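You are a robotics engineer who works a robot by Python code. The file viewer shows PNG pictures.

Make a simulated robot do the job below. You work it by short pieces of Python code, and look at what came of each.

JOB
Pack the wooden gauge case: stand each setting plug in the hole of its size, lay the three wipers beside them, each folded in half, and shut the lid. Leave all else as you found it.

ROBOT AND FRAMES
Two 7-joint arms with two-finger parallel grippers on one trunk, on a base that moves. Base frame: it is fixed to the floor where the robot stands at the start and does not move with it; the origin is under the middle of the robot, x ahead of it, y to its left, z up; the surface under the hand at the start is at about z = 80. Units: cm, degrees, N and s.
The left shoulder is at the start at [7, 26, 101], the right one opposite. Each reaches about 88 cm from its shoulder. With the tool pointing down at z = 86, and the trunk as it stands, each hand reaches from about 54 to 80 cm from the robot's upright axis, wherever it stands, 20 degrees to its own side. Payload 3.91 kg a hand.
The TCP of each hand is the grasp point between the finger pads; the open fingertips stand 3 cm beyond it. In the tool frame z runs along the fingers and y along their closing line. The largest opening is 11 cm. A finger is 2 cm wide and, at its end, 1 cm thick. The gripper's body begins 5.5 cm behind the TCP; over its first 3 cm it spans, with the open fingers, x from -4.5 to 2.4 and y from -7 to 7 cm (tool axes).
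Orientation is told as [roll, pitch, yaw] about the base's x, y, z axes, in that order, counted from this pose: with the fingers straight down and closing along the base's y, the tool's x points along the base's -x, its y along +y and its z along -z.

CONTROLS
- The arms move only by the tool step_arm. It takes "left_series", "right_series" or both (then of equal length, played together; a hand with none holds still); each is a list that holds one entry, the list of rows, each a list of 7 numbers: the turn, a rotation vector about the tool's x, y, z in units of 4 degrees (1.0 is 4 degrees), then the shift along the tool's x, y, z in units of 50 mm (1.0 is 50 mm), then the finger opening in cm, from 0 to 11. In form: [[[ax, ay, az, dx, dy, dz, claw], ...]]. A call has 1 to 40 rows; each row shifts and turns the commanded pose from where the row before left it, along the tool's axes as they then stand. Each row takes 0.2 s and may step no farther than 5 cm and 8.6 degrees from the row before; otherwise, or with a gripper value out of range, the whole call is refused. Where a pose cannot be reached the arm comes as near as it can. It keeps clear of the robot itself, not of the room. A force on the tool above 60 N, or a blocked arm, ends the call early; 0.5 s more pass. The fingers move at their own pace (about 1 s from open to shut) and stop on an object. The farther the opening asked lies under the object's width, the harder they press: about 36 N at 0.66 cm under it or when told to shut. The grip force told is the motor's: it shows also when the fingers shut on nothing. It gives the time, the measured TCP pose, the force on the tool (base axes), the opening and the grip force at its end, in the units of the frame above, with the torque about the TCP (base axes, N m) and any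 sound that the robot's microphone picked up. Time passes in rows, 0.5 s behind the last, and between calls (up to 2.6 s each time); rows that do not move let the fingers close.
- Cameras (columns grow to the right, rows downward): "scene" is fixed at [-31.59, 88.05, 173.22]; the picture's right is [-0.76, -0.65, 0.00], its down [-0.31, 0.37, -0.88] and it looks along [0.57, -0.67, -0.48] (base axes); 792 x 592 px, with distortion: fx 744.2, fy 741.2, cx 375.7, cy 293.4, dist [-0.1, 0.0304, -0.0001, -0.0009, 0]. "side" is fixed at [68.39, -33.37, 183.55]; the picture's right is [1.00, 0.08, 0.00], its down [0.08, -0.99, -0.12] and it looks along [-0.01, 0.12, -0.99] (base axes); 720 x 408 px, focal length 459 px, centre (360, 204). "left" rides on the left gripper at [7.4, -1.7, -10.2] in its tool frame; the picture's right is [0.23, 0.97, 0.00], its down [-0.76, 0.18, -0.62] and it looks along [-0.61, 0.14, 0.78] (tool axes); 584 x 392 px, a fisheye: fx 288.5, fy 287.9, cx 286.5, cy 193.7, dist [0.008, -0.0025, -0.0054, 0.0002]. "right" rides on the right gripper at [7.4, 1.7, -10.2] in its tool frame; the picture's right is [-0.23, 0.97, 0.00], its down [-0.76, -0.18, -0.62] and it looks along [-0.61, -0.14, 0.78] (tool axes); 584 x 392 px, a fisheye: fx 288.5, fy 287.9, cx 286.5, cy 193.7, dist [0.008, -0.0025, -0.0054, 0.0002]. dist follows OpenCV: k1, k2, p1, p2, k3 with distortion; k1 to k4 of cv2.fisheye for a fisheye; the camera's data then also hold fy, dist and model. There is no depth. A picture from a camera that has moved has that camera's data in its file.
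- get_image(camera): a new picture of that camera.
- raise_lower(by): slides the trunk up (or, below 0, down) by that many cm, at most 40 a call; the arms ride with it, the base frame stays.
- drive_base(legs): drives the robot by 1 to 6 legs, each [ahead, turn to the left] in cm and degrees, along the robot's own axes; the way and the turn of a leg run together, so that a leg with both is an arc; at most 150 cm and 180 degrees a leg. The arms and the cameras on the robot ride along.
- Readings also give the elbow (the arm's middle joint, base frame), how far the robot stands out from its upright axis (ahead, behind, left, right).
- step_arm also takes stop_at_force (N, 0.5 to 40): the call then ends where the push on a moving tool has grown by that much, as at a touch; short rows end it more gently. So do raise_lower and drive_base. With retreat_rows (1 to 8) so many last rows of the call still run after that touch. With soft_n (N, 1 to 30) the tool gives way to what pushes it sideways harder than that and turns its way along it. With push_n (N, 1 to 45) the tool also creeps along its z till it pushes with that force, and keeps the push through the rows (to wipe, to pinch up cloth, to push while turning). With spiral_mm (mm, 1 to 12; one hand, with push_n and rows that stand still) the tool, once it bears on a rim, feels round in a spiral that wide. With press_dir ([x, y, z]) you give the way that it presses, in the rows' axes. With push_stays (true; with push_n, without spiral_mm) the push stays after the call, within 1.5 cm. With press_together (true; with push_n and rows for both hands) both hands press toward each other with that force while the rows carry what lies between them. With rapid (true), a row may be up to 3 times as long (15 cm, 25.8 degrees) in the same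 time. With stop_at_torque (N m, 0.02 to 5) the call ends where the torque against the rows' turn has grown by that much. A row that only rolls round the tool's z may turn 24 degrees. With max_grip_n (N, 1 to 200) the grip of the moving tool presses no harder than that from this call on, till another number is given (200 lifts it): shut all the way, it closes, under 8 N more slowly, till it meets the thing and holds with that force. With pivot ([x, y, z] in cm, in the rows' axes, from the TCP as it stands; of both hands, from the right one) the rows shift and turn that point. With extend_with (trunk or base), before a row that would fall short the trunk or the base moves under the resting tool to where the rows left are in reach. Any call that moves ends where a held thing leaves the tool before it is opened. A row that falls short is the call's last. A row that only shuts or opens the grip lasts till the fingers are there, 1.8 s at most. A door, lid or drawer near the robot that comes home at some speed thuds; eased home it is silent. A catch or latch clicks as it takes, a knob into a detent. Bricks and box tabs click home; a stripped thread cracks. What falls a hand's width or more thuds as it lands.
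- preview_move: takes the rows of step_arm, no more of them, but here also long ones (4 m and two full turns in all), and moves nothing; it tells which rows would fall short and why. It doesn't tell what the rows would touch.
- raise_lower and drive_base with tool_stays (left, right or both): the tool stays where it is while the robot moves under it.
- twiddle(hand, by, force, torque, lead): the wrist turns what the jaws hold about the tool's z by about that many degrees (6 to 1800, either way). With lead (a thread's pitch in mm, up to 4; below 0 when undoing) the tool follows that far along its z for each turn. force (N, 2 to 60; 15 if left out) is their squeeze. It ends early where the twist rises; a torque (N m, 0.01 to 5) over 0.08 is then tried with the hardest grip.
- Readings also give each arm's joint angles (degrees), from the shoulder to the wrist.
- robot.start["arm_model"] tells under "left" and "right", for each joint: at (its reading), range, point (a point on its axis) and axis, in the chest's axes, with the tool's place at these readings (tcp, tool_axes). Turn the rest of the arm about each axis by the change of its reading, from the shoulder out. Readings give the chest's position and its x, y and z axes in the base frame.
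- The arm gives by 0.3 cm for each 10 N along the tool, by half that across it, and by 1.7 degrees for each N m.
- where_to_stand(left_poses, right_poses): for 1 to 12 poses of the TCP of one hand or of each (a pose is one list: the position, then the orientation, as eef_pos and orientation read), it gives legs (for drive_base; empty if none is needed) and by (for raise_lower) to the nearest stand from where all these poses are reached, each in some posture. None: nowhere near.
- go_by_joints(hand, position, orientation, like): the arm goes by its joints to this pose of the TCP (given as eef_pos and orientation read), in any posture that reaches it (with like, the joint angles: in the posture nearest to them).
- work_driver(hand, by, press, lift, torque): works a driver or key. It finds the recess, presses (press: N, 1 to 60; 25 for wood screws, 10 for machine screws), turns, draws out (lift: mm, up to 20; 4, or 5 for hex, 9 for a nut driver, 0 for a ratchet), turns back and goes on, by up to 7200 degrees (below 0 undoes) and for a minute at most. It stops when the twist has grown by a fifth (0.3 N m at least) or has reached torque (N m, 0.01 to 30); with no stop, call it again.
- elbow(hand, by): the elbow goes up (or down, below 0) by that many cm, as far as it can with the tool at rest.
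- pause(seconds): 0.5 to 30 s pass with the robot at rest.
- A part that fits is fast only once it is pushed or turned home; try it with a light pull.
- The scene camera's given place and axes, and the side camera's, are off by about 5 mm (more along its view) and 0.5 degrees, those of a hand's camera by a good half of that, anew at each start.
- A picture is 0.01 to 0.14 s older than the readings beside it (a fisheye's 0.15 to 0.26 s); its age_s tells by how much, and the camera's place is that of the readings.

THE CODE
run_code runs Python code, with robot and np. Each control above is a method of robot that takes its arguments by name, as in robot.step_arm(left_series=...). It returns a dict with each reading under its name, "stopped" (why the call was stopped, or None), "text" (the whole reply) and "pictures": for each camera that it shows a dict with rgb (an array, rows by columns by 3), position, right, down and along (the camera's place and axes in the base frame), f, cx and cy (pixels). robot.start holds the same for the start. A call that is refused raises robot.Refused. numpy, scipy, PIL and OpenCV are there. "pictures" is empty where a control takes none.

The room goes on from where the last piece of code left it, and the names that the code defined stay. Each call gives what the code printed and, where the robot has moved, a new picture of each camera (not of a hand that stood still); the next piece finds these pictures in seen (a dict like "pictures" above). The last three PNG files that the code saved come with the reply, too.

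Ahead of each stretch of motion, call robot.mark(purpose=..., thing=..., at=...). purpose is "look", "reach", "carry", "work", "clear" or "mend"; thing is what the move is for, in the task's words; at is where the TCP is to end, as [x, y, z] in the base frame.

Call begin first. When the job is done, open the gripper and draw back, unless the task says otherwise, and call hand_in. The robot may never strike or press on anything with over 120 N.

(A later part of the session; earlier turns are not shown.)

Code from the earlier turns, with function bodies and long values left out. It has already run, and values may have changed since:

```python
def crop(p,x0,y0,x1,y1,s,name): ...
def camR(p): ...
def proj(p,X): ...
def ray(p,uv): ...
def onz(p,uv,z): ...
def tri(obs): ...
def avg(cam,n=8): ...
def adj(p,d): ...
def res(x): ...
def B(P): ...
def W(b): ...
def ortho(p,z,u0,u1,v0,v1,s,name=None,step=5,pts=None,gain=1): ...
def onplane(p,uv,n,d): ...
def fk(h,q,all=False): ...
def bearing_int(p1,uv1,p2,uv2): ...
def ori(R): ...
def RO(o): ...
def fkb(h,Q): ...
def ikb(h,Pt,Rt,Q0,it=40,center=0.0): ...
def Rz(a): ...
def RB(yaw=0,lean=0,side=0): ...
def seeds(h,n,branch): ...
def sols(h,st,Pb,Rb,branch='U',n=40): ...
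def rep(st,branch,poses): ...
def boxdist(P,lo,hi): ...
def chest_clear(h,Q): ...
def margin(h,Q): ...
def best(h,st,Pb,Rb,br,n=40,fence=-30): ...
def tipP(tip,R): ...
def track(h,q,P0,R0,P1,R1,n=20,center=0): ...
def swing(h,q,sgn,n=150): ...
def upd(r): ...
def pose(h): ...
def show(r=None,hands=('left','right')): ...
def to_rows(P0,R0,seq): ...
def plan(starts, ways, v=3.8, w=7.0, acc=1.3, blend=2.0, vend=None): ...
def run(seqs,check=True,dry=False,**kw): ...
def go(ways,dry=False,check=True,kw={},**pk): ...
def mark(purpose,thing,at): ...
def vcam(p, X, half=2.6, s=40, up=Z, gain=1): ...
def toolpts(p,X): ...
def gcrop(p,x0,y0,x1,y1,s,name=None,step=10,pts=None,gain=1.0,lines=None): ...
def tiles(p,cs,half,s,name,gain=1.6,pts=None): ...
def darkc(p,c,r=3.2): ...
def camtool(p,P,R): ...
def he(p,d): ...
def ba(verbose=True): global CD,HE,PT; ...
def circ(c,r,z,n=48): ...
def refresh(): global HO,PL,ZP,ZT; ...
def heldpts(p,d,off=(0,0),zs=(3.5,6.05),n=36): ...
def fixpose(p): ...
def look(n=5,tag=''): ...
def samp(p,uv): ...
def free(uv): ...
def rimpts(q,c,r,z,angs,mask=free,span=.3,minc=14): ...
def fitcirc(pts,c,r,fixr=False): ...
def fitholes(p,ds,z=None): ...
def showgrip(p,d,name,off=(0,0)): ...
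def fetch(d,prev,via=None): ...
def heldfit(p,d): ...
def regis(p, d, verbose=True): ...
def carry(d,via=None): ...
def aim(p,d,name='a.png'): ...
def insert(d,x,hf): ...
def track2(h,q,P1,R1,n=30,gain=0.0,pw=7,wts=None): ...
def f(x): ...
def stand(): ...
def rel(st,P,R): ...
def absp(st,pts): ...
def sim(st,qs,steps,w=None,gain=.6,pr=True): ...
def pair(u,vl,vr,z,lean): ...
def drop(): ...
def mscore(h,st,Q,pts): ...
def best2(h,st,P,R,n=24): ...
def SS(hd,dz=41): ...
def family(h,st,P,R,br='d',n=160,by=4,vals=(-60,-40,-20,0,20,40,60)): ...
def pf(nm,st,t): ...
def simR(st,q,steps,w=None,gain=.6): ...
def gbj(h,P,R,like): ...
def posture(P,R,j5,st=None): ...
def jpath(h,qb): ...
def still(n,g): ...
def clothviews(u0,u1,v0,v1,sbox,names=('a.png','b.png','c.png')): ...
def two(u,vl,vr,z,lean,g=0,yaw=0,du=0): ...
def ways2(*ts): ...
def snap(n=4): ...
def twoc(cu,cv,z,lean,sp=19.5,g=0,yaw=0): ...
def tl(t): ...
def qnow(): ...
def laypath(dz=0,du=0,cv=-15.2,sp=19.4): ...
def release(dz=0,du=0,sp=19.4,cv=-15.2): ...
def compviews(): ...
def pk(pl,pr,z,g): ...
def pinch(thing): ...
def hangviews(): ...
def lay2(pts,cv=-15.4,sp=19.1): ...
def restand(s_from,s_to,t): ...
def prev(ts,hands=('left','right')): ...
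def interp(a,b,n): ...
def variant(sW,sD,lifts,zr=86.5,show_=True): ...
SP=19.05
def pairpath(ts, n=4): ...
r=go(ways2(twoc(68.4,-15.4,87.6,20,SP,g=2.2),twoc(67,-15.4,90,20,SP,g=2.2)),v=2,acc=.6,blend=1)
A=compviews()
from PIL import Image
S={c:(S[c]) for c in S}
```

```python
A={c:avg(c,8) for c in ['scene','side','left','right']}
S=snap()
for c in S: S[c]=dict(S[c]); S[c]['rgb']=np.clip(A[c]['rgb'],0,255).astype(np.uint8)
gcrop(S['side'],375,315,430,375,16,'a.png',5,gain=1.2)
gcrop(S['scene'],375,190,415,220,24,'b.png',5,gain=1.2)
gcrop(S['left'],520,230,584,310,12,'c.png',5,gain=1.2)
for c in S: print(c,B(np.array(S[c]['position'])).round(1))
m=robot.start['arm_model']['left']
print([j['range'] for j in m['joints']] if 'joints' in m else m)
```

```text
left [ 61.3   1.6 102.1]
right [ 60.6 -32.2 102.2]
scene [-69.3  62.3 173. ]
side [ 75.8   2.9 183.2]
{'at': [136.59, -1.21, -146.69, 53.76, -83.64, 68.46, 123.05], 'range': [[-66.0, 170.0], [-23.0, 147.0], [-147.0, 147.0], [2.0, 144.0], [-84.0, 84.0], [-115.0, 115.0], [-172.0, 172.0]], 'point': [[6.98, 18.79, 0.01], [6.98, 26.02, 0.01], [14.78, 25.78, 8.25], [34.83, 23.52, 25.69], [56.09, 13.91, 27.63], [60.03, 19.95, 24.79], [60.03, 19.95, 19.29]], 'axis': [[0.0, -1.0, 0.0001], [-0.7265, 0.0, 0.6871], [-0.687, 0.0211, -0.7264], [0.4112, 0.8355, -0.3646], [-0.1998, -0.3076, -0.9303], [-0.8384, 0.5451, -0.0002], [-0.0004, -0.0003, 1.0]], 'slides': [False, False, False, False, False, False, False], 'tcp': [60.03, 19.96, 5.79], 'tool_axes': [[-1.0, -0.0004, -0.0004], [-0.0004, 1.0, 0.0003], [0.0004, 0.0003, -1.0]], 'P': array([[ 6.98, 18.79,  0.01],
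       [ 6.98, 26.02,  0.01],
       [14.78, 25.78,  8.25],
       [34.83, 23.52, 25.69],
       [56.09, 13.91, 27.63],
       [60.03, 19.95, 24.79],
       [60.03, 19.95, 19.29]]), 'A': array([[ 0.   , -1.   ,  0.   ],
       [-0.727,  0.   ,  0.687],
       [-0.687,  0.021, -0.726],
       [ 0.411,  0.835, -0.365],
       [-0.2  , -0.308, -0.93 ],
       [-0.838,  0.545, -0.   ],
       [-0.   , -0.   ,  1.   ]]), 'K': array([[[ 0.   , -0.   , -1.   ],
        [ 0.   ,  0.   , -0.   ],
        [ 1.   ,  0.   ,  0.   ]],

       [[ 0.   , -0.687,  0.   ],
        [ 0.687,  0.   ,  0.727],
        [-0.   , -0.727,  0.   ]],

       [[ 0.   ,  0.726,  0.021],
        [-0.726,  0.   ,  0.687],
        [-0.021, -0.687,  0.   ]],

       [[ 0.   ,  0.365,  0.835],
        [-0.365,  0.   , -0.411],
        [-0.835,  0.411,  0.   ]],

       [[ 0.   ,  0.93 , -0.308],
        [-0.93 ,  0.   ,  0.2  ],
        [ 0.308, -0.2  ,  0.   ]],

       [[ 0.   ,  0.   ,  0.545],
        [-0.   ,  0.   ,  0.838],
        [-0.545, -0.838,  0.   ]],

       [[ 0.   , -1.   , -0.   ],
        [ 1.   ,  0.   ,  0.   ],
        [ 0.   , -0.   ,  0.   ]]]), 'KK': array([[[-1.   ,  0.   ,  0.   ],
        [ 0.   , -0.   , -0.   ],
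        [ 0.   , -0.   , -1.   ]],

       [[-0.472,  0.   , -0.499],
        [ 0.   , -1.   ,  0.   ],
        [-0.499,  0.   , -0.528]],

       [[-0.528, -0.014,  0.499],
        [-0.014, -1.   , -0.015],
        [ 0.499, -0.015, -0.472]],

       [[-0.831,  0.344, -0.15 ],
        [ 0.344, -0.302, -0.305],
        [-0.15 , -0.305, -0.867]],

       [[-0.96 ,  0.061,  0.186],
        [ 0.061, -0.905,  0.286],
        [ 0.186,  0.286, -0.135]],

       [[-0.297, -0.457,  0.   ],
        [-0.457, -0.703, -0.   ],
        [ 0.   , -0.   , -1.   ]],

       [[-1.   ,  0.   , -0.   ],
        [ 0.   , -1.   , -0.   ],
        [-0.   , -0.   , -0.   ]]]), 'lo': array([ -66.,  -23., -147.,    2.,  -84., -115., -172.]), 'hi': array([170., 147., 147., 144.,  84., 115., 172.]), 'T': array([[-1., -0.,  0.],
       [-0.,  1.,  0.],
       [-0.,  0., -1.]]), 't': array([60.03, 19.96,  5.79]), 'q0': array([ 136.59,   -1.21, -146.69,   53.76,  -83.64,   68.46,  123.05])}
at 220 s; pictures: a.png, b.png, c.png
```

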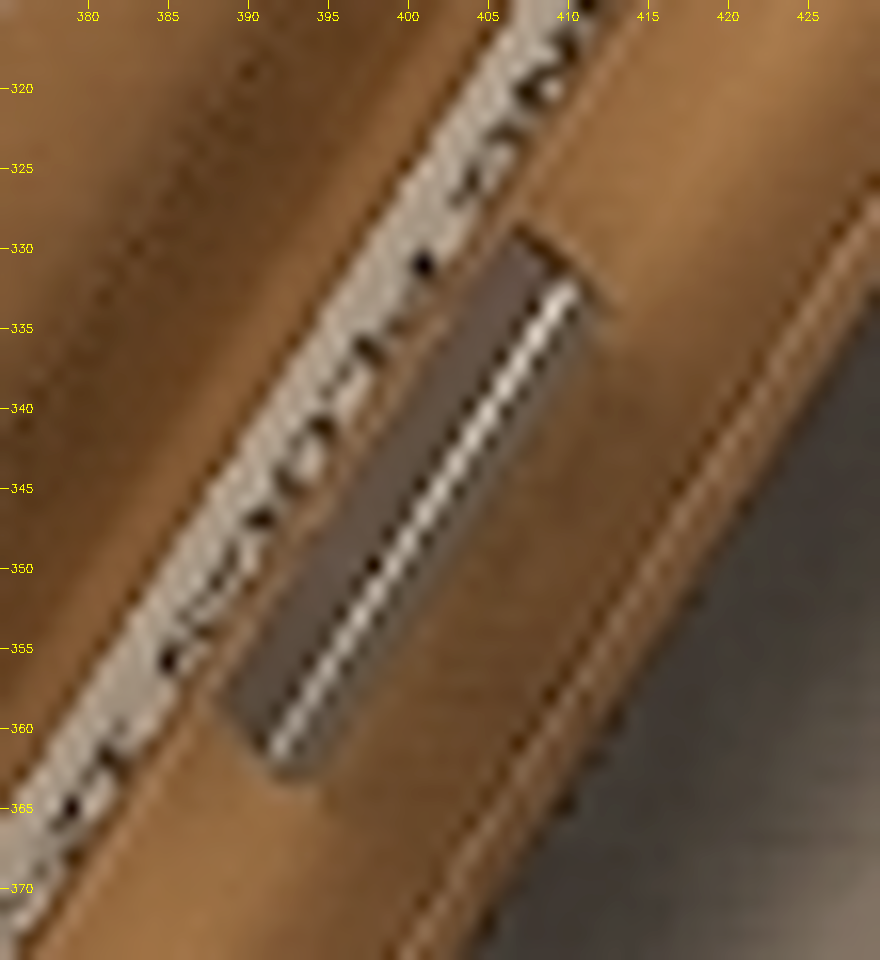

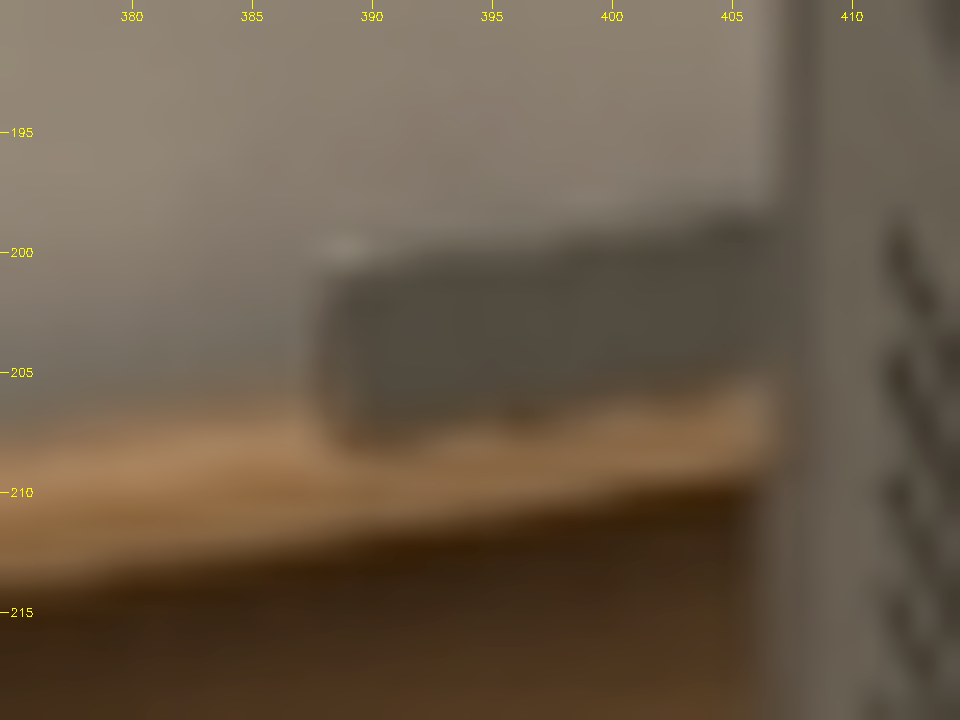

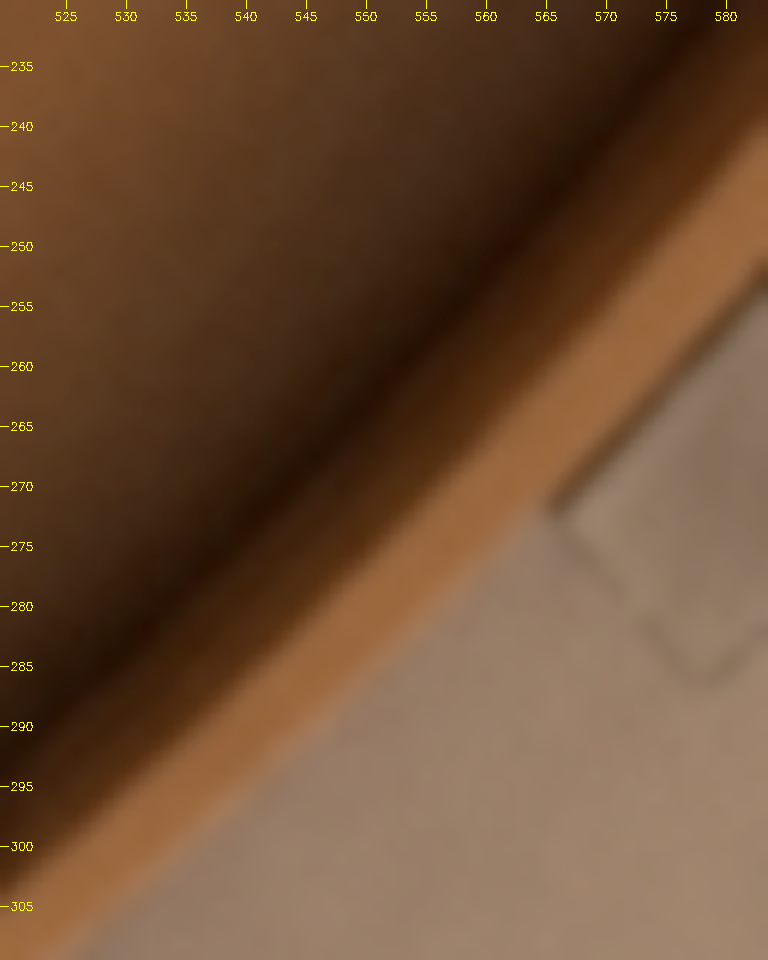

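```python
def T(name,*obs):
    X,res=tri([(S[c],np.array(uv,float)) for c,uv in obs]); print(name,B(X).round(2),res); return B(X)
T('tab L base front',('side',(406.5,328.5)),('scene',(389.0,208.5)))
T('tab L top front',('side',(410.5,331.7)),('scene',(389.0,200.5)))
T('tab R base front',('side',(387.7,358.5)),('left',(565,272.5)))
T('tab R top front',('side',(391.5,362.5)),('left',(577.5,288)))
for nm,uv in [('Lback',(412.3,333.3)),('Rback',(393.5,364.2)),('Lfront',(410.5,331.7)),('Rfront',(391.2,362.5))]:
    print(nm,B(onz(S['side'],np.array([uv],float),104.3)).round(2))
# hinge knuckles
T('hinge R a',('side',(335.5,372.5)),('right',(156.5,141)),('left',(375.5,220)))
T('hinge R b',('side',(325,389)),('right',(156.5,141)))
T('hinge R a2',('side',(335.5,372.5)),('right',(171.5,172)),('left',(375.5,220)))
# white top corners
T('white top LB',('side',(357.5,299)),('left',(386,89.5)))
T('white low LB',('side',(356,292.5)),('left',(383,75)))
T('white top RB',('side',(287.5,388.5)),('right',(195.5,76.5)))
T('white low RB',('side',(285,392)),('right',(197.5,64.5)))
T('purple LB',('side',(361,295)),('left',(390,78)))
T('crest L',('side',(319.5,271.5)),('left',(300,72.5)),('scene',(423.5,308.5)))
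```

```text
tab L base front [ 88.57  -1.95 103.29] [array([ 0.3, -0.2]), array([0.3, 0. ])]
tab L top front [ 89.05  -2.01 105.22] [array([-0.2,  0.2]), array([-0.2, -0. ])]
tab R base front [ 88.54  -7.75 103.53] [array([ 0.6, -0.5]), array([-0.9,  1.1])]
tab R top front [ 89.06  -7.74 105.53] [array([ 0.2, -0.2]), array([-0.3,  0.4])]
Lback [[ 89.61  -2.07 104.3 ]]
Rback [[ 89.68  -8.   104.3 ]]
Lfront [[ 89.22  -2.02 104.3 ]]
Rfront [[ 89.22  -7.98 104.3 ]]
hinge R a [ 85.3  -20.46  82.99] [array([0.9, 8.9]), array([ 8.2, 11.9]), array([-6.1, -1. ])]
hinge R b [ 84.05 -22.73  84.23] [array([-0. ,  0.1]), array([0.1, 0.1])]
hinge R a2 [ 84.07 -18.77  84.56] [array([0.1, 0.4]), array([-1.3,  1.4]), array([-1.8, -0.9])]
white top LB [79.7  -3.86 82.32] [array([ 0.1, -0.1]), array([-0.1,  0.2])]
white low LB [78.7  -2.73 82.34] [array([ 0.6, -0.6]), array([-0.8,  1.7])]
white top RB [ 77.63 -27.69  82.11] [array([-0.1,  0.9]), array([1.6, 1.1])]
white low RB [ 77.55 -28.68  81.46] [array([-0. ,  0.5]), array([0.8, 0.6])]
purple LB [79.88 -2.74 82.08] [array([ 0.1, -0.1]), array([-0.1,  0.2])]
crest L [69.73 -3.24 84.59] [array([ 0.4, -0.4]), array([-0.7,  1.5]), array([0., 0.])]
at 220 s; pictures: none, as the robot has not moved
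```

```python
H=np.array([84.05,84.0])  # hinge in TCP scale
def lidpose(th,L,rad=20.9,d=0.6,v=-4.95,off=1.2):
    a=np.radians(th+off); p=np.array([H[0]-rad*np.cos(a),v,H[1]+rad*np.sin(a)]); R=RB(0,L)
    return p-(3-d)*R[:,2],R
st=stand(); qs=qnow(); print(st,qs)
R0=RB(0,5)
for RP,RL in [((54,-26,100),20),((56,-26,108),25),((55,-27,104),35)]:
    print(RP,RL)
    steps=[('park',[('right',np.array(RP,float),RB(90,RL))])]
    sim(st,qs,steps)
steps=[('turn',[('left',tipP((70,-10,89),RB(-30,10)),RB(-30,10))]),
 ('over',[('left',tipP((72.7,-12.5,86),R0),R0)]),
 ('down',[('left',tipP((72.5,-12.5,83.1),R0),R0)]),
 ('fwd',[('left',tipP((67.8,-12.5,82.3),R0),R0)]),
 ('up',[('left',tipP((70,-10,95),RB(0,12)),RB(0,12))]),
 ('pre',[('left',tipP((86,-5,108),RB(0,18)),RB(0,18))])]
for th,L in [(103,18),(90,22),(70,29),(50,36),(30,44),(10,51),(0,55)]:
    steps.append(('lid%d'%th,[('left',*lidpose(th,L))]))
q=sim(st,qs,steps)
```

```text
(np.float64(15.428375691041163), np.float64(3.586394224857346), -13.0, np.float64(40.74000000000001)) {'left': [73.4, -4.0, -116.5, 76.7, -63.3, -30.2, 95.0], 'right': [14.0, -4.7, -11.0, 90.2, 14.7, -84.7, -106.3]}
(54, -26, 100) 20
park     | r e0.0 [2, 4, -16, 122, 16, -103, -102] el[20, -26, 104] ch8.0
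(56, -26, 108) 25
park     | r e0.0 [9, 5, -17, 129, 15, -112, -98] el[25, -28, 105] ch8.2
(55, -27, 104) 35
park     | r e0.0 [-3, -3, -7, 129, 16, -92, -113] el[18, -21, 104] ch6.3
turn     | l e0.0 [66, -9, -99, 48, -66, -23, 128] el[59, 11, 126] ch6.2
over     | l e0.0 [57, -21, -44, 6, -39, -52, 88] el[54, 6, 125] ch4.3
down     | l e0.0 [50, -22, -30, 10, -13, -59, 60] el[52, 6, 122] ch4.1
fwd      | l e0.0 [43, -15, -43, 32, -38, -65, 91] el[51, 10, 117] ch4.8
up       | l e0.0 [36, -14, -21, 64, -66, -97, 103] el[49, 12, 114] ch5.0
pre      | l e0.0 [58, -9, -12, 49, -63, -93, 90] el[59, 14, 124] ch6.6
lid103   | l e0.0 [63, -6, -26, 34, -46, -75, 80] el[61, 14, 127] ch7.0
lid90    | l e0.0 [52, -6, -21, 57, -59, -89, 92] el[57, 15, 121] ch6.8
lid70    | l e0.0 [38, -7, -22, 81, -64, -100, 99] el[51, 16, 114] ch6.2
lid50    | l e0.0 [32, 0, -40, 92, -62, -99, 112] el[49, 20, 111] ch7.0
lid30    | l e0.0 [39, 7, -73, 92, -54, -95, 137] el[53, 23, 113] ch8.0
lid10    | l e0.0 [48, 2, -104, 82, -42, -90, 155] el[55, 20, 116] ch7.4
lid0     | l e0.0 [49, -3, -117, 74, -34, -87, 159] el[54, 17, 116] ch6.6
at 220 s; pictures: none, as the robot has not moved
```

```python
gcrop(S['scene'],400,280,500,330,11,'a.png',5,gain=1.2)
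ortho(S['side'],84.0,63,84,-32,2,30,'b.png',2,gain=1.2)
R0=RB(0,15)
steps=[('turn',[('left',tipP((70,-9,89),RB(-30,17)),RB(-30,17))]),
 ('over',[('left',tipP((73,-12.5,86),R0),R0)]),
 ('down',[('left',tipP((73,-12.5,83.1),R0),R0)]),
 ('fwd',[('left',tipP((67.8,-12.5,82.8),R0),R0)]),
 ('up',[('left',tipP((70,-10,95),RB(0,16)),RB(0,16))]),
 ('pre',[('left',tipP((86,-5,108),RB(0,18)),RB(0,18))])]
for th,L in [(103,18),(90,22),(70,29),(50,36),(30,44),(10,51),(0,55)]:
    steps.append(('lid%d'%th,[('left',*lidpose(th,L))]))
q=sim(st,qs,steps)
```

```text
turn     | l e0.0 [66, -6, -100, 58, -66, -33, 134] el[59, 13, 126] ch6.7
over     | l e0.0 [61, -18, -93, 23, -56, -28, 137] el[54, 6, 124] ch4.5
down     | l e0.0 [55, -22, -75, 8, -42, -36, 111] el[52, 4, 123] ch3.8
fwd      | l e0.0 [54, -14, -89, 36, -55, -39, 141] el[54, 9, 121] ch5.0
up       | l e0.0 [63, -5, -78, 60, -82, -46, 161] el[59, 14, 125] ch6.7
pre      | l e0.0 [80, -3, -74, 37, -79, -32, 136] el[63, 14, 136] ch7.5
lid103   | l e0.0 [78, -13, -60, 5, -59, -38, 102] el[61, 9, 136] ch6.1
lid90    | l e0.0 [76, 0, -79, 49, -75, -36, 144] el[63, 16, 133] ch7.9
lid70    | l e0.0 [74, 4, -86, 75, -84, -45, 171] el[64, 19, 131] ch8.4
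lid50    | l e0.0 [32, -5, -32, 88, -84, -103, 127] el[48, 17, 111] ch6.3
lid30    | l e0.0 [38, 4, -68, 89, -74, -97, 152] el[52, 22, 113] ch7.5
lid10    | l e0.0 [48, 0, -103, 80, -56, -90, 167] el[55, 18, 116] ch7.0
lid0     | l e0.0 [49, -4, -117, 72, -44, -86, 169] el[54, 16, 116] ch6.3
at 220 s; pictures: a.png, b.png
```

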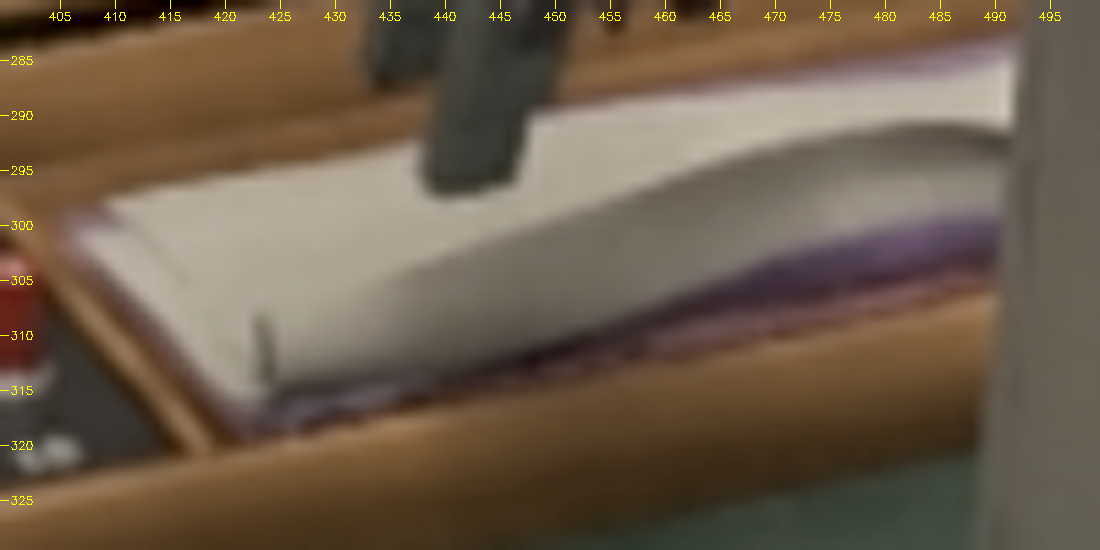

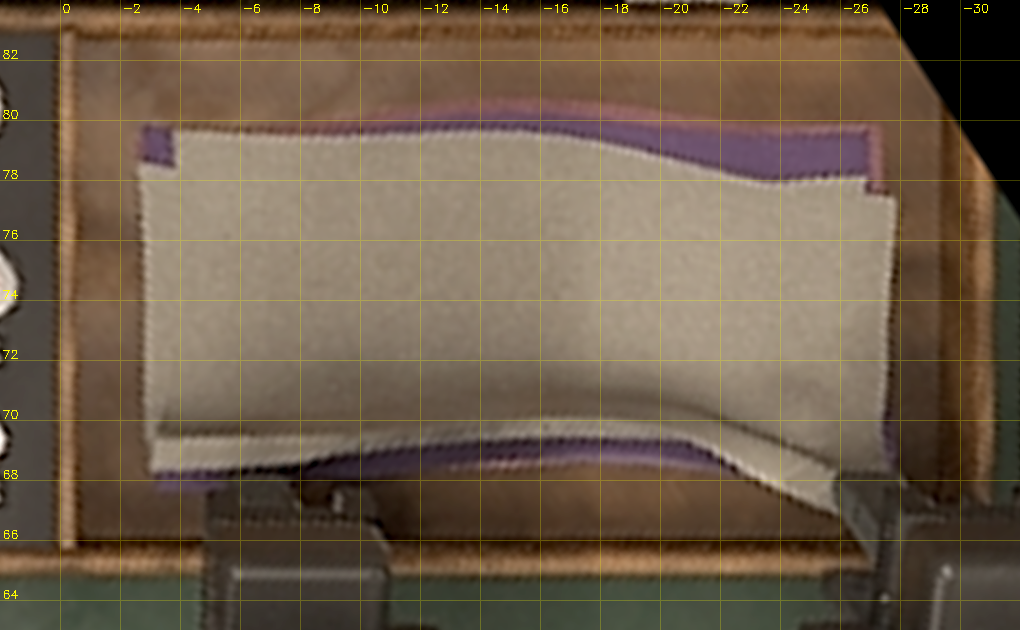

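```python
def onu(c,uv,u):
    p=S[c]; o=B(np.array(p['position'],float)); d=B(np.array(p['position'],float)+ray(p,np.array([uv],float))[0])-o
    return (o+d*(u-o[0])/d[0]).round(1)
for uv in [(424,308),(436,304),(450,299.5),(465,294),(475,291.7),(484,290.8),(491,291.7)]: print('crest',onu('scene',uv,69.8))
for uv,u in [((425,314.5),68.4),((440,313),68.6),((455,309),69.1),((470,303.5),69.4),((480,301),69.4),((490,299.3),69.3)]: print('white low',onu('scene',uv,u))
for uv,u in [((425,319.5),67.8),((440,315.5),68.1),((455,311),68.5),((470,307.5),68.8),((485,304.8),68.8)]: print('purple low',onu('scene',uv,u))
for dz in (0,-6,-10):
    print('trunk',dz)
    st2=(st[0],st[1],st[2],st[3]+dz)
    q=sim(st2,qs,[('park',[('right',np.array((55,-26,100.+dz*.3)),RB(90,25))])]+steps)
```

```text
crest [69.8 -3.4 84.7]
crest [69.8 -6.5 85.1]
crest [ 69.8 -10.2  85.6]
crest [ 69.8 -14.2  86.3]
crest [ 69.8 -16.9  86.4]
crest [ 69.8 -19.4  86.2]
crest [ 69.8 -21.4  85.5]
white low [68.4 -3.1 83.7]
white low [68.6 -7.1 83.2]
white low [ 69.1 -11.4  83.1]
white low [ 69.4 -15.6  83.6]
white low [ 69.4 -18.3  83.7]
white low [ 69.3 -21.   83.7]
purple low [67.8 -2.8 82.7]
purple low [68.1 -6.9 82.8]
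purple low [ 68.5 -11.1  82.9]
purple low [ 68.8 -15.3  82.8]
purple low [ 68.8 -19.4  82.7]
trunk 0
park     | r e0.0 [0, 2, -14, 122, 16, -96, -104] el[19, -25, 104] ch7.7
turn     | l e0.0 [66, -6, -100, 58, -66, -33, 134] el[59, 13, 126] ch6.7
over     | l e0.0 [61, -18, -93, 23, -56, -28, 137] el[54, 6, 124] ch4.5
down     | l e0.0 [55, -22, -75, 8, -42, -36, 111] el[52, 4, 123] ch3.8
fwd      | l e0.0 [54, -14, -89, 36, -55, -39, 141] el[54, 9, 121] ch5.0
up       | l e0.0 [63, -5, -78, 60, -82, -46, 161] el[59, 14, 125] ch6.7
pre      | l e0.0 [80, -3, -74, 37, -79, -32, 136] el[63, 14, 136] ch7.5
lid103   | l e0.0 [78, -13, -60, 5, -59, -38, 102] el[61, 9, 136] ch6.1
lid90    | l e0.0 [76, 0, -79, 49, -75, -36, 144] el[63, 16, 133] ch7.9
lid70    | l e0.0 [74, 4, -86, 75, -84, -45, 171] el[64, 19, 131] ch8.4
lid50    | l e0.0 [32, -5, -32, 88, -84, -103, 127] el[48, 17, 111] ch6.3
lid30    | l e0.0 [38, 4, -68, 89, -74, -97, 152] el[52, 22, 113] ch7.5
lid10    | l e0.0 [48, 0, -103, 80, -56, -90, 167] el[55, 18, 116] ch7.0
lid0     | l e0.0 [49, -4, -117, 72, -44, -86, 169] el[54, 16, 116] ch6.3
trunk -6
park     | r e0.0 [4, 5, -16, 127, 16, -105, -100] el[21, -27, 98] ch8.1
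turn     | l e0.0 [72, -4, -98, 67, -75, -31, 143] el[61, 14, 124] ch7.1
over     | l e0.0 [67, -12, -93, 41, -67, -29, 152] el[58, 9, 122] ch5.7
down     | l e0.0 [64, -15, -94, 34, -62, -29, 146] el[57, 8, 120] ch5.2
fwd      | l e0.0 [62, -11, -92, 50, -68, -38, 158] el[57, 10, 118] ch5.7
up       | l e1.5 [74, -5, -88, 66, -84, -31, 172] el[62, 13, 126] ch7.1
pre      | l e0.0 [90, -3, -88, 42, -82, -17, 146] el[64, 14, 136] ch7.6
lid103   | l e0.0 [87, -15, -105, 12, -71, 2, 132] el[60, 7, 133] ch5.8
lid90    | l e0.0 [84, 1, -84, 53, -81, -28, 152] el[64, 17, 132] ch8.1
lid70    | l e2.8 [83, 4, -90, 77, -84, -35, 172] el[65, 19, 131] ch8.6
lid50    | l e8.3 [68, 7, -83, 87, -84, -56, 172] el[63, 21, 122] ch8.7
lid30    | l e0.0 [26, -3, -42, 98, -81, -111, 132] el[45, 19, 103] ch6.2
lid10    | l e0.0 [38, 2, -76, 88, -78, -104, 164] el[51, 20, 106] ch7.2
lid0     | l e0.0 [45, 0, -97, 82, -65, -98, 172] el[53, 18, 109] ch6.9
trunk -10
park     | r e0.0 [7, 6, -17, 130, 15, -111, -99] el[23, -28, 95] ch8.2
turn     | l e0.0 [76, -4, -97, 72, -79, -29, 148] el[62, 14, 122] ch7.3
over     | l e0.0 [72, -11, -93, 48, -73, -28, 159] el[60, 10, 120] ch6.1
down     | l e0.0 [69, -12, -94, 43, -68, -28, 155] el[59, 9, 118] ch5.8
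fwd      | l e0.0 [66, -10, -92, 57, -75, -36, 166] el[59, 11, 117] ch6.0
up       | l e3.6 [80, -5, -91, 67, -84, -24, 172] el[63, 13, 125] ch7.1
pre      | l e0.0 [96, -3, -92, 44, -83, -10, 149] el[63, 14, 135] ch7.5
lid103   | l e0.0 [92, -12, -102, 18, -75, 0, 134] el[61, 9, 132] ch6.2
lid90    | l e0.0 [91, 1, -91, 56, -82, -19, 157] el[64, 16, 132] ch8.1
lid70    | l e4.3 [89, 4, -92, 77, -84, -28, 172] el[65, 19, 131] ch8.6
lid50    | l e10.6 [75, 8, -85, 88, -84, -48, 172] el[64, 21, 122] ch8.9
lid30    | l e0.0 [24, -6, -36, 105, -74, -115, 116] el[44, 18, 99] ch5.5
lid10    | l e0.0 [31, 2, -63, 96, -76, -111, 148] el[48, 21, 100] ch7.2
lid0     | l e0.0 [39, 2, -81, 89, -72, -107, 163] el[51, 21, 103] ch7.2
at 220 s; pictures: none, as the robot has not moved
```

```python
def fpts(h,g,zt=3.0):
    P,R=pose(h); out=[]
    for sy in(-1,1):
        for y in (g/2,g/2+1):
            for x in(-1,1): out.append(P+R@np.array([x,sy*y,zt]))
    return W(np.array(out))
gcrop(S['scene'],425,275,460,305,26,'a.png',5,pts=proj(S['scene'],fpts('left',2.2)),gain=1.5)
gcrop(S['left'],220,110,350,190,8,'b.png',10,pts=proj(S['left'],fpts('left',2.2)),gain=1.5)
def lidpose(th,L,rad=20.9,d=0.7,v=-4.95,off=1.2,yaw=0):
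    a=np.radians(th+off); p=np.array([H[0]-rad*np.cos(a),v,H[1]+rad*np.sin(a)]); R=RB(yaw,L)
    return p-(3-d)*R[:,2],R
for yaw,ym,L1 in((180,-150,65),(180,-150,50)):
  for dz in (0,-6):
    R0=RB(yaw,18)
    steps=[('turn',[('left',tipP((70,-9,89),RB(ym,18)),RB(ym,18))]),
     ('over',[('left',tipP((73,-12.5,88),R0),R0)]),
     ('down',[('left',tipP((73,-12.5,83.6),R0),R0)]),
     ('fwd',[('left',tipP((67.8,-12.5,82.8),R0),R0)]),
     ('up',[('left',tipP((70,-10,95),RB(yaw,22)),RB(yaw,22))]),
     ('pre',[('left',tipP((86,-5,108),RB(yaw,28)),RB(yaw,28))])]
    for th in [103,90,70,50,30,10,0]:
        steps.append(('lid%d'%th,[('left',*lidpose(th,28+(L1-28)*(103-th)/103,yaw=yaw))]))
    print(yaw,L1,dz); sim((st[0],st[1],st[2],st[3]+dz),qs,steps)
```

```text
180 65 0
turn     | l e0.0 [78, -13, -132, 64, -52, -12, 36] el[60, 9, 132] ch6.0
over     | l e0.0 [75, -22, -142, 44, -46, 2, 4] el[56, 5, 131] ch4.6
down     | l e0.0 [59, -23, -108, 15, -50, -18, -37] el[52, 4, 123] ch3.7
fwd      | l e0.0 [59, -16, -107, 40, -55, -29, -23] el[54, 8, 123] ch4.9
up       | l e0.0 [71, -6, -99, 68, -75, -37, -5] el[61, 13, 129] ch6.8
pre      | l e0.0 [85, 2, -96, 58, -72, -27, -23] el[64, 17, 138] ch8.2
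lid103   | l e0.0 [81, -3, -100, 41, -62, -22, -35] el[63, 14, 136] ch7.5
lid90    | l e0.0 [81, 3, -99, 63, -68, -35, -19] el[64, 18, 135] ch8.3
lid70    | l e0.0 [78, 2, -101, 81, -79, -50, 3] el[64, 17, 133] ch8.2
lid50    | l e0.0 [81, -10, -123, 89, -84, -50, 35] el[61, 10, 134] ch6.5
lid30    | l e1.2 [75, -23, -142, 83, -84, -51, 54] el[56, 4, 130] ch4.5
lid10    | l e1.3 [56, -23, -141, 61, -84, -67, 45] el[51, 5, 121] ch3.7
lid0     | l e0.0 [48, -23, -142, 51, -76, -74, 36] el[48, 6, 117] ch3.5
180 65 -6
turn     | l e0.0 [85, -11, -126, 73, -58, -13, 40] el[61, 10, 131] ch6.5
over     | l e0.0 [84, -18, -135, 57, -51, -1, 7] el[59, 6, 130] ch5.3
down     | l e0.0 [77, -20, -137, 47, -50, -1, 2] el[57, 5, 126] ch4.9
fwd      | l e0.0 [76, -19, -132, 59, -54, -11, 8] el[58, 6, 125] ch5.1
up       | l e0.0 [91, -11, -123, 80, -64, -14, 16] el[62, 10, 135] ch6.4
pre      | l e0.0 [103, -2, -123, 67, -61, -3, -5] el[63, 15, 143] ch7.7
lid103   | l e0.0 [96, -5, -126, 53, -56, -1, -13] el[63, 13, 138] ch7.3
lid90    | l e0.0 [99, -2, -123, 72, -60, -14, -1] el[64, 15, 140] ch7.8
lid70    | l e0.0 [98, -4, -122, 90, -70, -30, 20] el[63, 14, 140] ch7.4
lid50    | l e0.0 [93, -13, -127, 98, -83, -40, 44] el[61, 8, 136] ch6.1
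lid30    | l e3.0 [86, -23, -140, 95, -84, -44, 58] el[57, 4, 131] ch4.7
lid10    | l e6.2 [68, -23, -143, 76, -84, -59, 52] el[54, 5, 121] ch4.2
lid0     | l e0.0 [43, -6, -101, 69, -84, -107, 14] el[51, 15, 108] ch5.8
180 50 0
turn     | l e0.0 [78, -13, -132, 64, -52, -12, 36] el[60, 9, 132] ch6.0
over     | l e0.0 [75, -22, -142, 44, -46, 2, 4] el[56, 5, 131] ch4.6
down     | l e0.0 [59, -23, -108, 15, -50, -18, -37] el[52, 4, 123] ch3.7
fwd      | l e0.0 [59, -16, -107, 40, -55, -29, -23] el[54, 8, 123] ch4.9
up       | l e0.0 [71, -6, -99, 68, -75, -37, -5] el[61, 13, 129] ch6.8
pre      | l e0.0 [85, 2, -96, 58, -72, -27, -23] el[64, 17, 138] ch8.2
lid103   | l e0.0 [81, -3, -100, 41, -62, -22, -35] el[63, 14, 136] ch7.5
lid90    | l e0.0 [81, 2, -98, 62, -68, -33, -21] el[64, 17, 136] ch8.2
lid70    | l e0.0 [79, 3, -99, 80, -79, -44, 0] el[64, 18, 134] ch8.3
lid50    | l e0.0 [78, -3, -111, 88, -84, -49, 22] el[63, 14, 133] ch7.4
lid30    | l e0.0 [74, -12, -125, 86, -84, -53, 38] el[59, 9, 130] ch6.0
lid10    | l e0.0 [63, -16, -132, 75, -79, -60, 37] el[55, 8, 124] ch5.0
lid0     | l e0.0 [58, -17, -135, 67, -70, -63, 29] el[53, 8, 121] ch4.7
180 50 -6
turn     | l e0.0 [85, -11, -126, 73, -58, -13, 40] el[61, 10, 131] ch6.5
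over     | l e0.0 [84, -18, -135, 57, -51, -1, 7] el[59, 6, 130] ch5.3
down     | l e0.0 [77, -20, -137, 47, -50, -1, 2] el[57, 5, 126] ch4.9
fwd      | l e0.0 [76, -19, -132, 59, -54, -11, 8] el[58, 6, 125] ch5.1
up       | l e0.0 [91, -11, -123, 80, -64, -14, 16] el[62, 10, 135] ch6.4
pre      | l e0.0 [103, -2, -123, 67, -61, -3, -5] el[63, 15, 143] ch7.7
lid103   | l e0.0 [96, -5, -126, 53, -56, -1, -13] el[63, 13, 138] ch7.3
lid90    | l e0.0 [99, -2, -122, 71, -60, -12, -2] el[64, 15, 140] ch7.8
lid70    | l e0.0 [99, -3, -121, 89, -68, -24, 16] el[64, 15, 140] ch7.7
lid50    | l e0.0 [95, -9, -124, 98, -76, -34, 34] el[62, 11, 137] ch6.8
lid30    | l e0.0 [87, -17, -131, 97, -83, -41, 50] el[59, 6, 132] ch5.5
lid10    | l e0.3 [75, -23, -140, 88, -84, -47, 55] el[56, 4, 125] ch4.5
lid0     | l e0.0 [68, -23, -141, 79, -84, -53, 51] el[54, 4, 121] ch4.2
at 220 s; pictures: a.png, b.png
```

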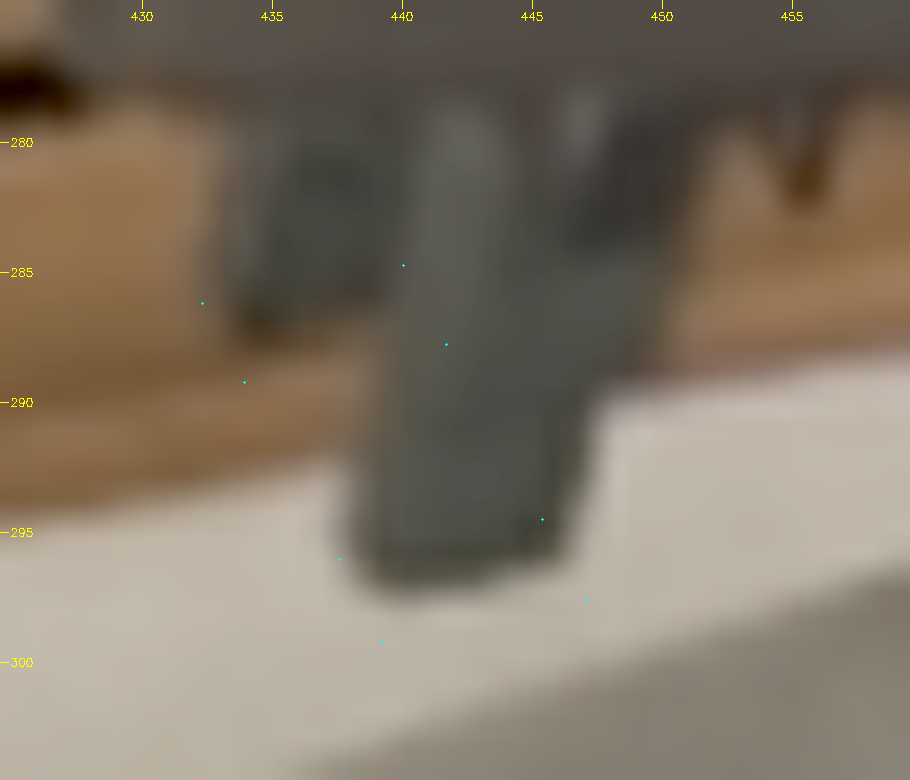

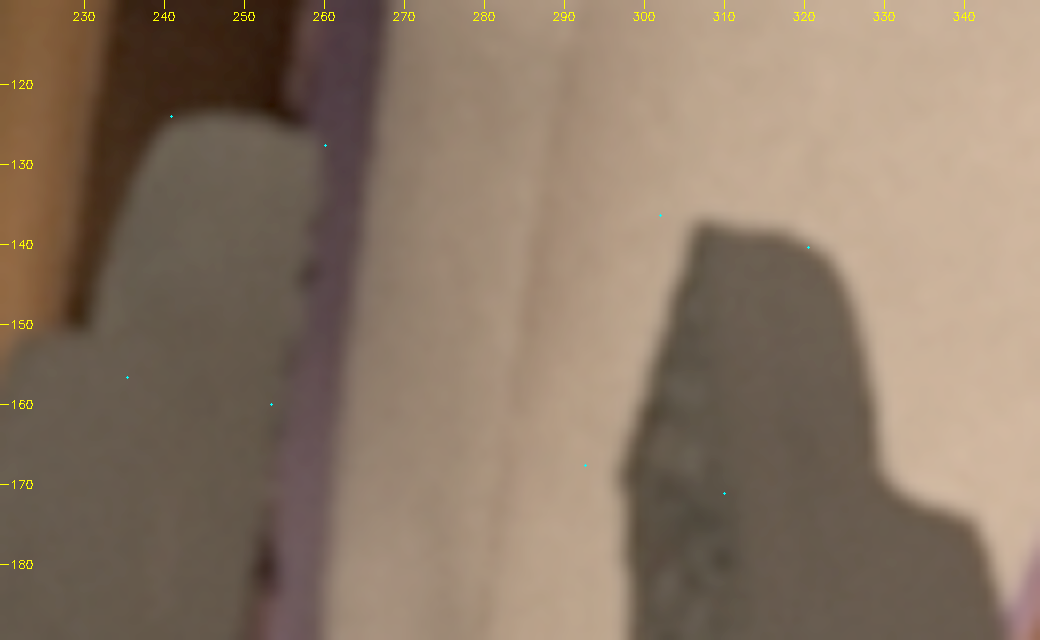

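```python
def path(yaw,Ls,L0,L1,pw=1.0,cv=-12.5):
    ym=-90+(yaw+90)*.6 if yaw==0 else -90-54
    R0=RB(yaw,Ls); out=[(tipP((70,-9,89.5),RB(ym,Ls)),RB(ym,Ls)),(tipP((73,cv,87.5),R0),R0),(tipP((73,cv,83.8),R0),R0),(tipP((70,cv,83.3),R0),R0),(tipP((67.9,cv,82.8),R0),R0),(tipP((68.3,cv,88),R0),R0),
      (tipP((74,-9,99),RB(yaw,(Ls+L0)/2)),RB(yaw,(Ls+L0)/2)),(tipP((86,-5,108),RB(yaw,L0)),RB(yaw,L0))]
    for th in [103,95,85,75,65,55,45,35,25,15,7,0]:
        out.append(lidpose(th,L0+(L1-L0)*((103-th)/103)**pw,yaw=yaw))
    return [(P,R,8) for P,R in out]
for a in [(180,20,28,55),(180,20,28,60,1.6),(180,20,26,65,2),(0,20,22,55),(0,20,22,55,1.6)]:
    print(a,robot.preview_move(left_series=[to_rows(*pose('left'),path(*a))])['text'][:600])
```

```text
(180, 20, 28, 55) every row is in reach
(180, 20, 28, 60, 1.6) every row is in reach
(180, 20, 26, 65, 2) left hand would fall short: row 18, 19, 20 (row 18: the arm would meet the robot's body; short by 1.6 cm and 2.0 degrees; another posture of the arm reaches the last pose; with extend_with the robot looks for a place from which the rows are in reach)
(0, 20, 22, 55) every row is in reach
(0, 20, 22, 55, 1.6) every row is in reach
at 220 s; pictures: scene, side
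```

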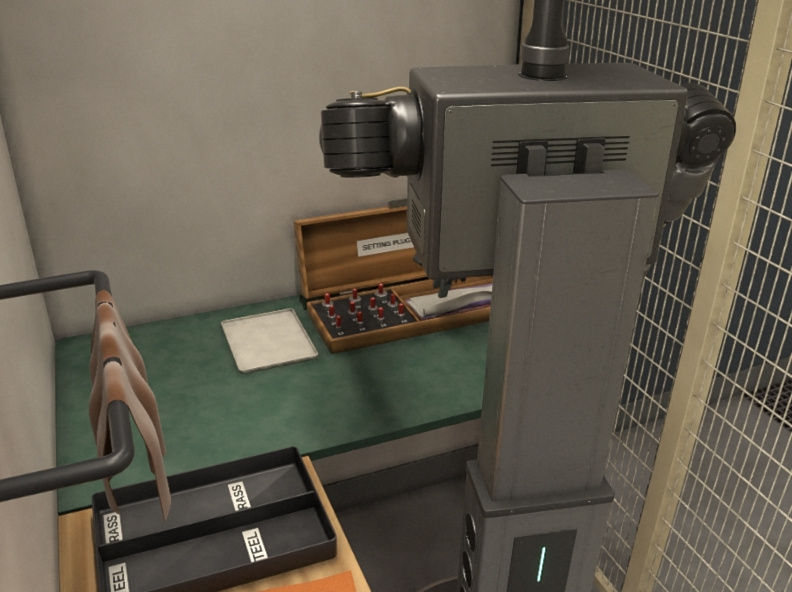

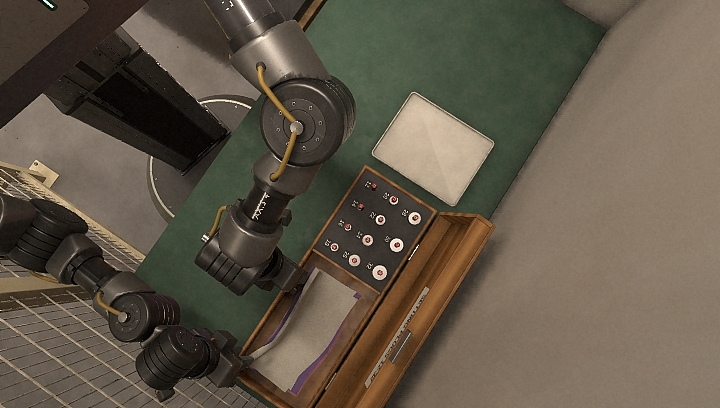

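```python
Rs=RB(180,22); cv=-12.0
Rm=RB(-135,21)
PL0,_=pose('left'); PR0,_=pose('right')
RPk=np.array([55.5,-25.5,101.]); RRk=RB(90,26)
ways={'left':[(tipP((69.8,-8.3,89.8),Rm),Rm,6.5),(tipP((73,cv,88.2),Rs),Rs,11),(tipP((73.2,cv,84.9),Rs),Rs,11)],
      'right':[(PR0+(RPk-PR0)*.62,RB(90,24),4.5),(RPk,RRk,6),(RPk,RRk,6)]}
mark('reach','top wiper',ways['left'][-1][0])
r=go(ways,v=3.8,w=8.0,acc=1.5,vend=1.0,blend=1.5)
show(r); print(qnow())
```

```text
left t 223.6 P [ 72.09 -11.98  87.65] ori [  -0.3   22.3 -179.9] F [-0.4, -0.4, 0.0] T [0.04, -0.05, 0.04] w 10.98 gf 0.0 
    q [63.7, -18.7, -119.1, 33.0, -51.5, -19.3, -19.5] elbow [ 54.7   6.4 124.9]
right t 223.6 P [ 55.57 -25.48 101.06] ori [-25.7  -0.2  89.6] F [-0.1, 0.0, 0.2] T [0.0, -0.01, 0.0] w 6.0 gf 0.0 
    q [1.6, 4.5, -17.2, 122.7, 18.9, -97.6, -102.3] elbow [ 19.9 -26.3 104.1]
   stopped : None
   text : t: 223.6
left_eef_pos: [57.64, -44.93, 87.65]
left_orientation: [-0.3, 22.3, 151.6]
left_contact_force: [-0.4, -0.4, 0.0]
left_torque: [0.04, -0.05, 0.04]
left_gripper_width: 10.98
left_finger_force: 0.0
left_joint angles: [63.7, -18.7, -119.1, 33.0, -51.5, -19.3, -19.5]
left_elbow: [51.1, -20.5, 124.9]
right_eef_pos: [36.68, -48.91, 101.06]
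right_orientation: [-25.7, -0.2, 61.1]
right_contact_force: [-0.1, 0.0, 0.2]
right_torque: [0.0, -0.01, 0.0]
right_gripper_width: 6.0
right_finger_force: 0.0
right_joint angles: [1.6, 4.5, -17.2, 122.7, 18.9, -97.6, -102.3]
right_elbow: [5.0, -32.6, 104.1]
left joints allow a turn about the tool's z of: [60.0, -260.0]
right joints allow a turn about the tool's z of: [290.0, -80.0]
trunk travel left (down, up): [-92.7, 1.3]
robot x, y, heading: [15.47, -4.27, -41.5]
stands out: [63.0, 28.0, 33.0, 34.0]
chest position: [15.26, -4.2, 141.75]
chest axes: [[0.7521, -0.659, 0.0], [0.659, 0.7521, 0.0003], [-0.0002, -0.0002, 1.0]]
   t : 223.6
   left_eef_pos : [57.64, -44.93, 87.65]
   left_orientation : [-0.3, 22.3, 151.6]
   left_contact_force : [-0.4, -0.4, 0.0]
   left_torque : [0.04, -0.05, 0.04]
   left_gripper_width : 10.98
   left_finger_force : 0.0
   left_joint angles : [63.7, -18.7, -119.1, 33.0, -51.5, -19.3, -19.5]
   left_elbow : [51.1, -20.5, 124.9]
   right_eef_pos : [36.68, -48.91, 101.06]
   right_orientation : [-25.7, -0.2, 61.1]
   right_contact_force : [-0.1, 0.0, 0.2]
   right_torque : [0.0, -0.01, 0.0]
   right_gripper_width : 6.0
   right_finger_force : 0.0
   right_joint angles : [1.6, 4.5, -17.2, 122.7, 18.9, -97.6, -102.3]
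   right_elbow : [5.0, -32.6, 104.1]
   left joints allow a turn about the tool's z of : [60.0, -260.0]
   right joints allow a turn about the tool's z of : [290.0, -80.0]
   trunk travel left (down, up) : [-92.7, 1.3]
   robot x, y, heading : [15.47, -4.27, -41.5]
   stands out : [63.0, 28.0, 33.0, 34.0]
   chest position : [15.26, -4.2, 141.75]
   chest axes : [[0.7521, -0.659, 0.0], [0.659, 0.7521, 0.0003], [-0.0002, -0.0002, 1.0]]
{'left': [63.7, -18.7, -119.1, 33.0, -51.5, -19.3, -19.5], 'right': [1.6, 4.5, -17.2, 122.7, 18.9, -97.6, -102.3]}
at 224 s; pictures: scene, right, left, side
```

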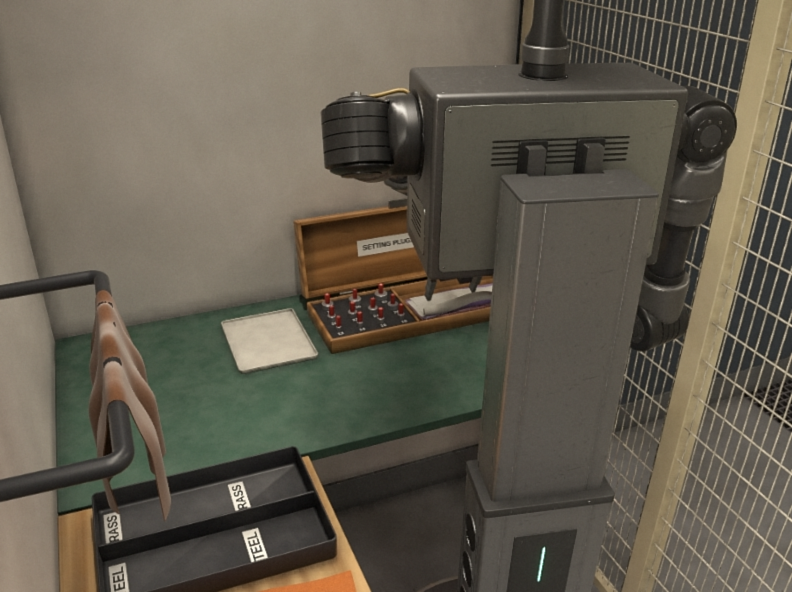

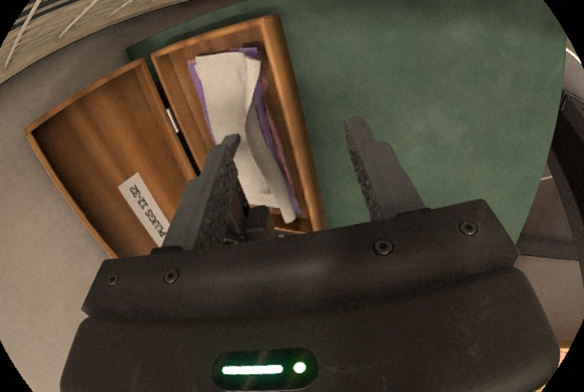

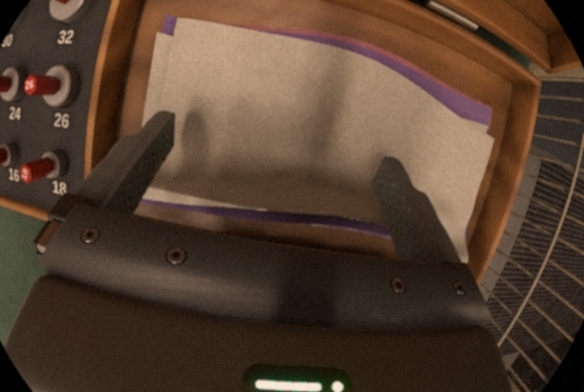

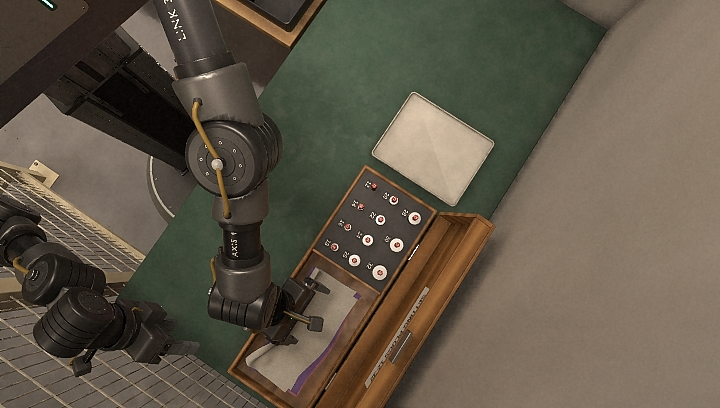

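```python
tips=[(72.2,84.8),(71.0,84.65),(70.0,84.4),(69.1,84.0),(68.5,83.4),(68.15,82.9),(68.1,82.7),(68.1,82.7),(68.1,83.4),(68.1,85.0),(68.2,87.2),(68.4,89.2),(68.6,90.2)]
seq=[(tipP((u,cv,z),Rs),Rs,11) for u,z in tips]
mark('work','top wiper',seq[-1][0])
r=run({'left':seq})
print(r['stopped'],r['left_contact_force'],pose('left')[0].round(2))
S=snap()
gcrop(S['scene'],395,270,500,330,10,'a.png',5,gain=1.2)
ortho(S['side'],83.0,63,84,-32,2,30,'b.png',2,gain=1.2)
Image.fromarray(S['right']['rgb']).resize((1168,784),Image.LANCZOS).save('c.png')
```

```text
None [0.2, -0.6, -0.2] [ 67.54 -11.94  92.98]
at 227 s; pictures: scene, left, side, a.png, b.png, c.png
```

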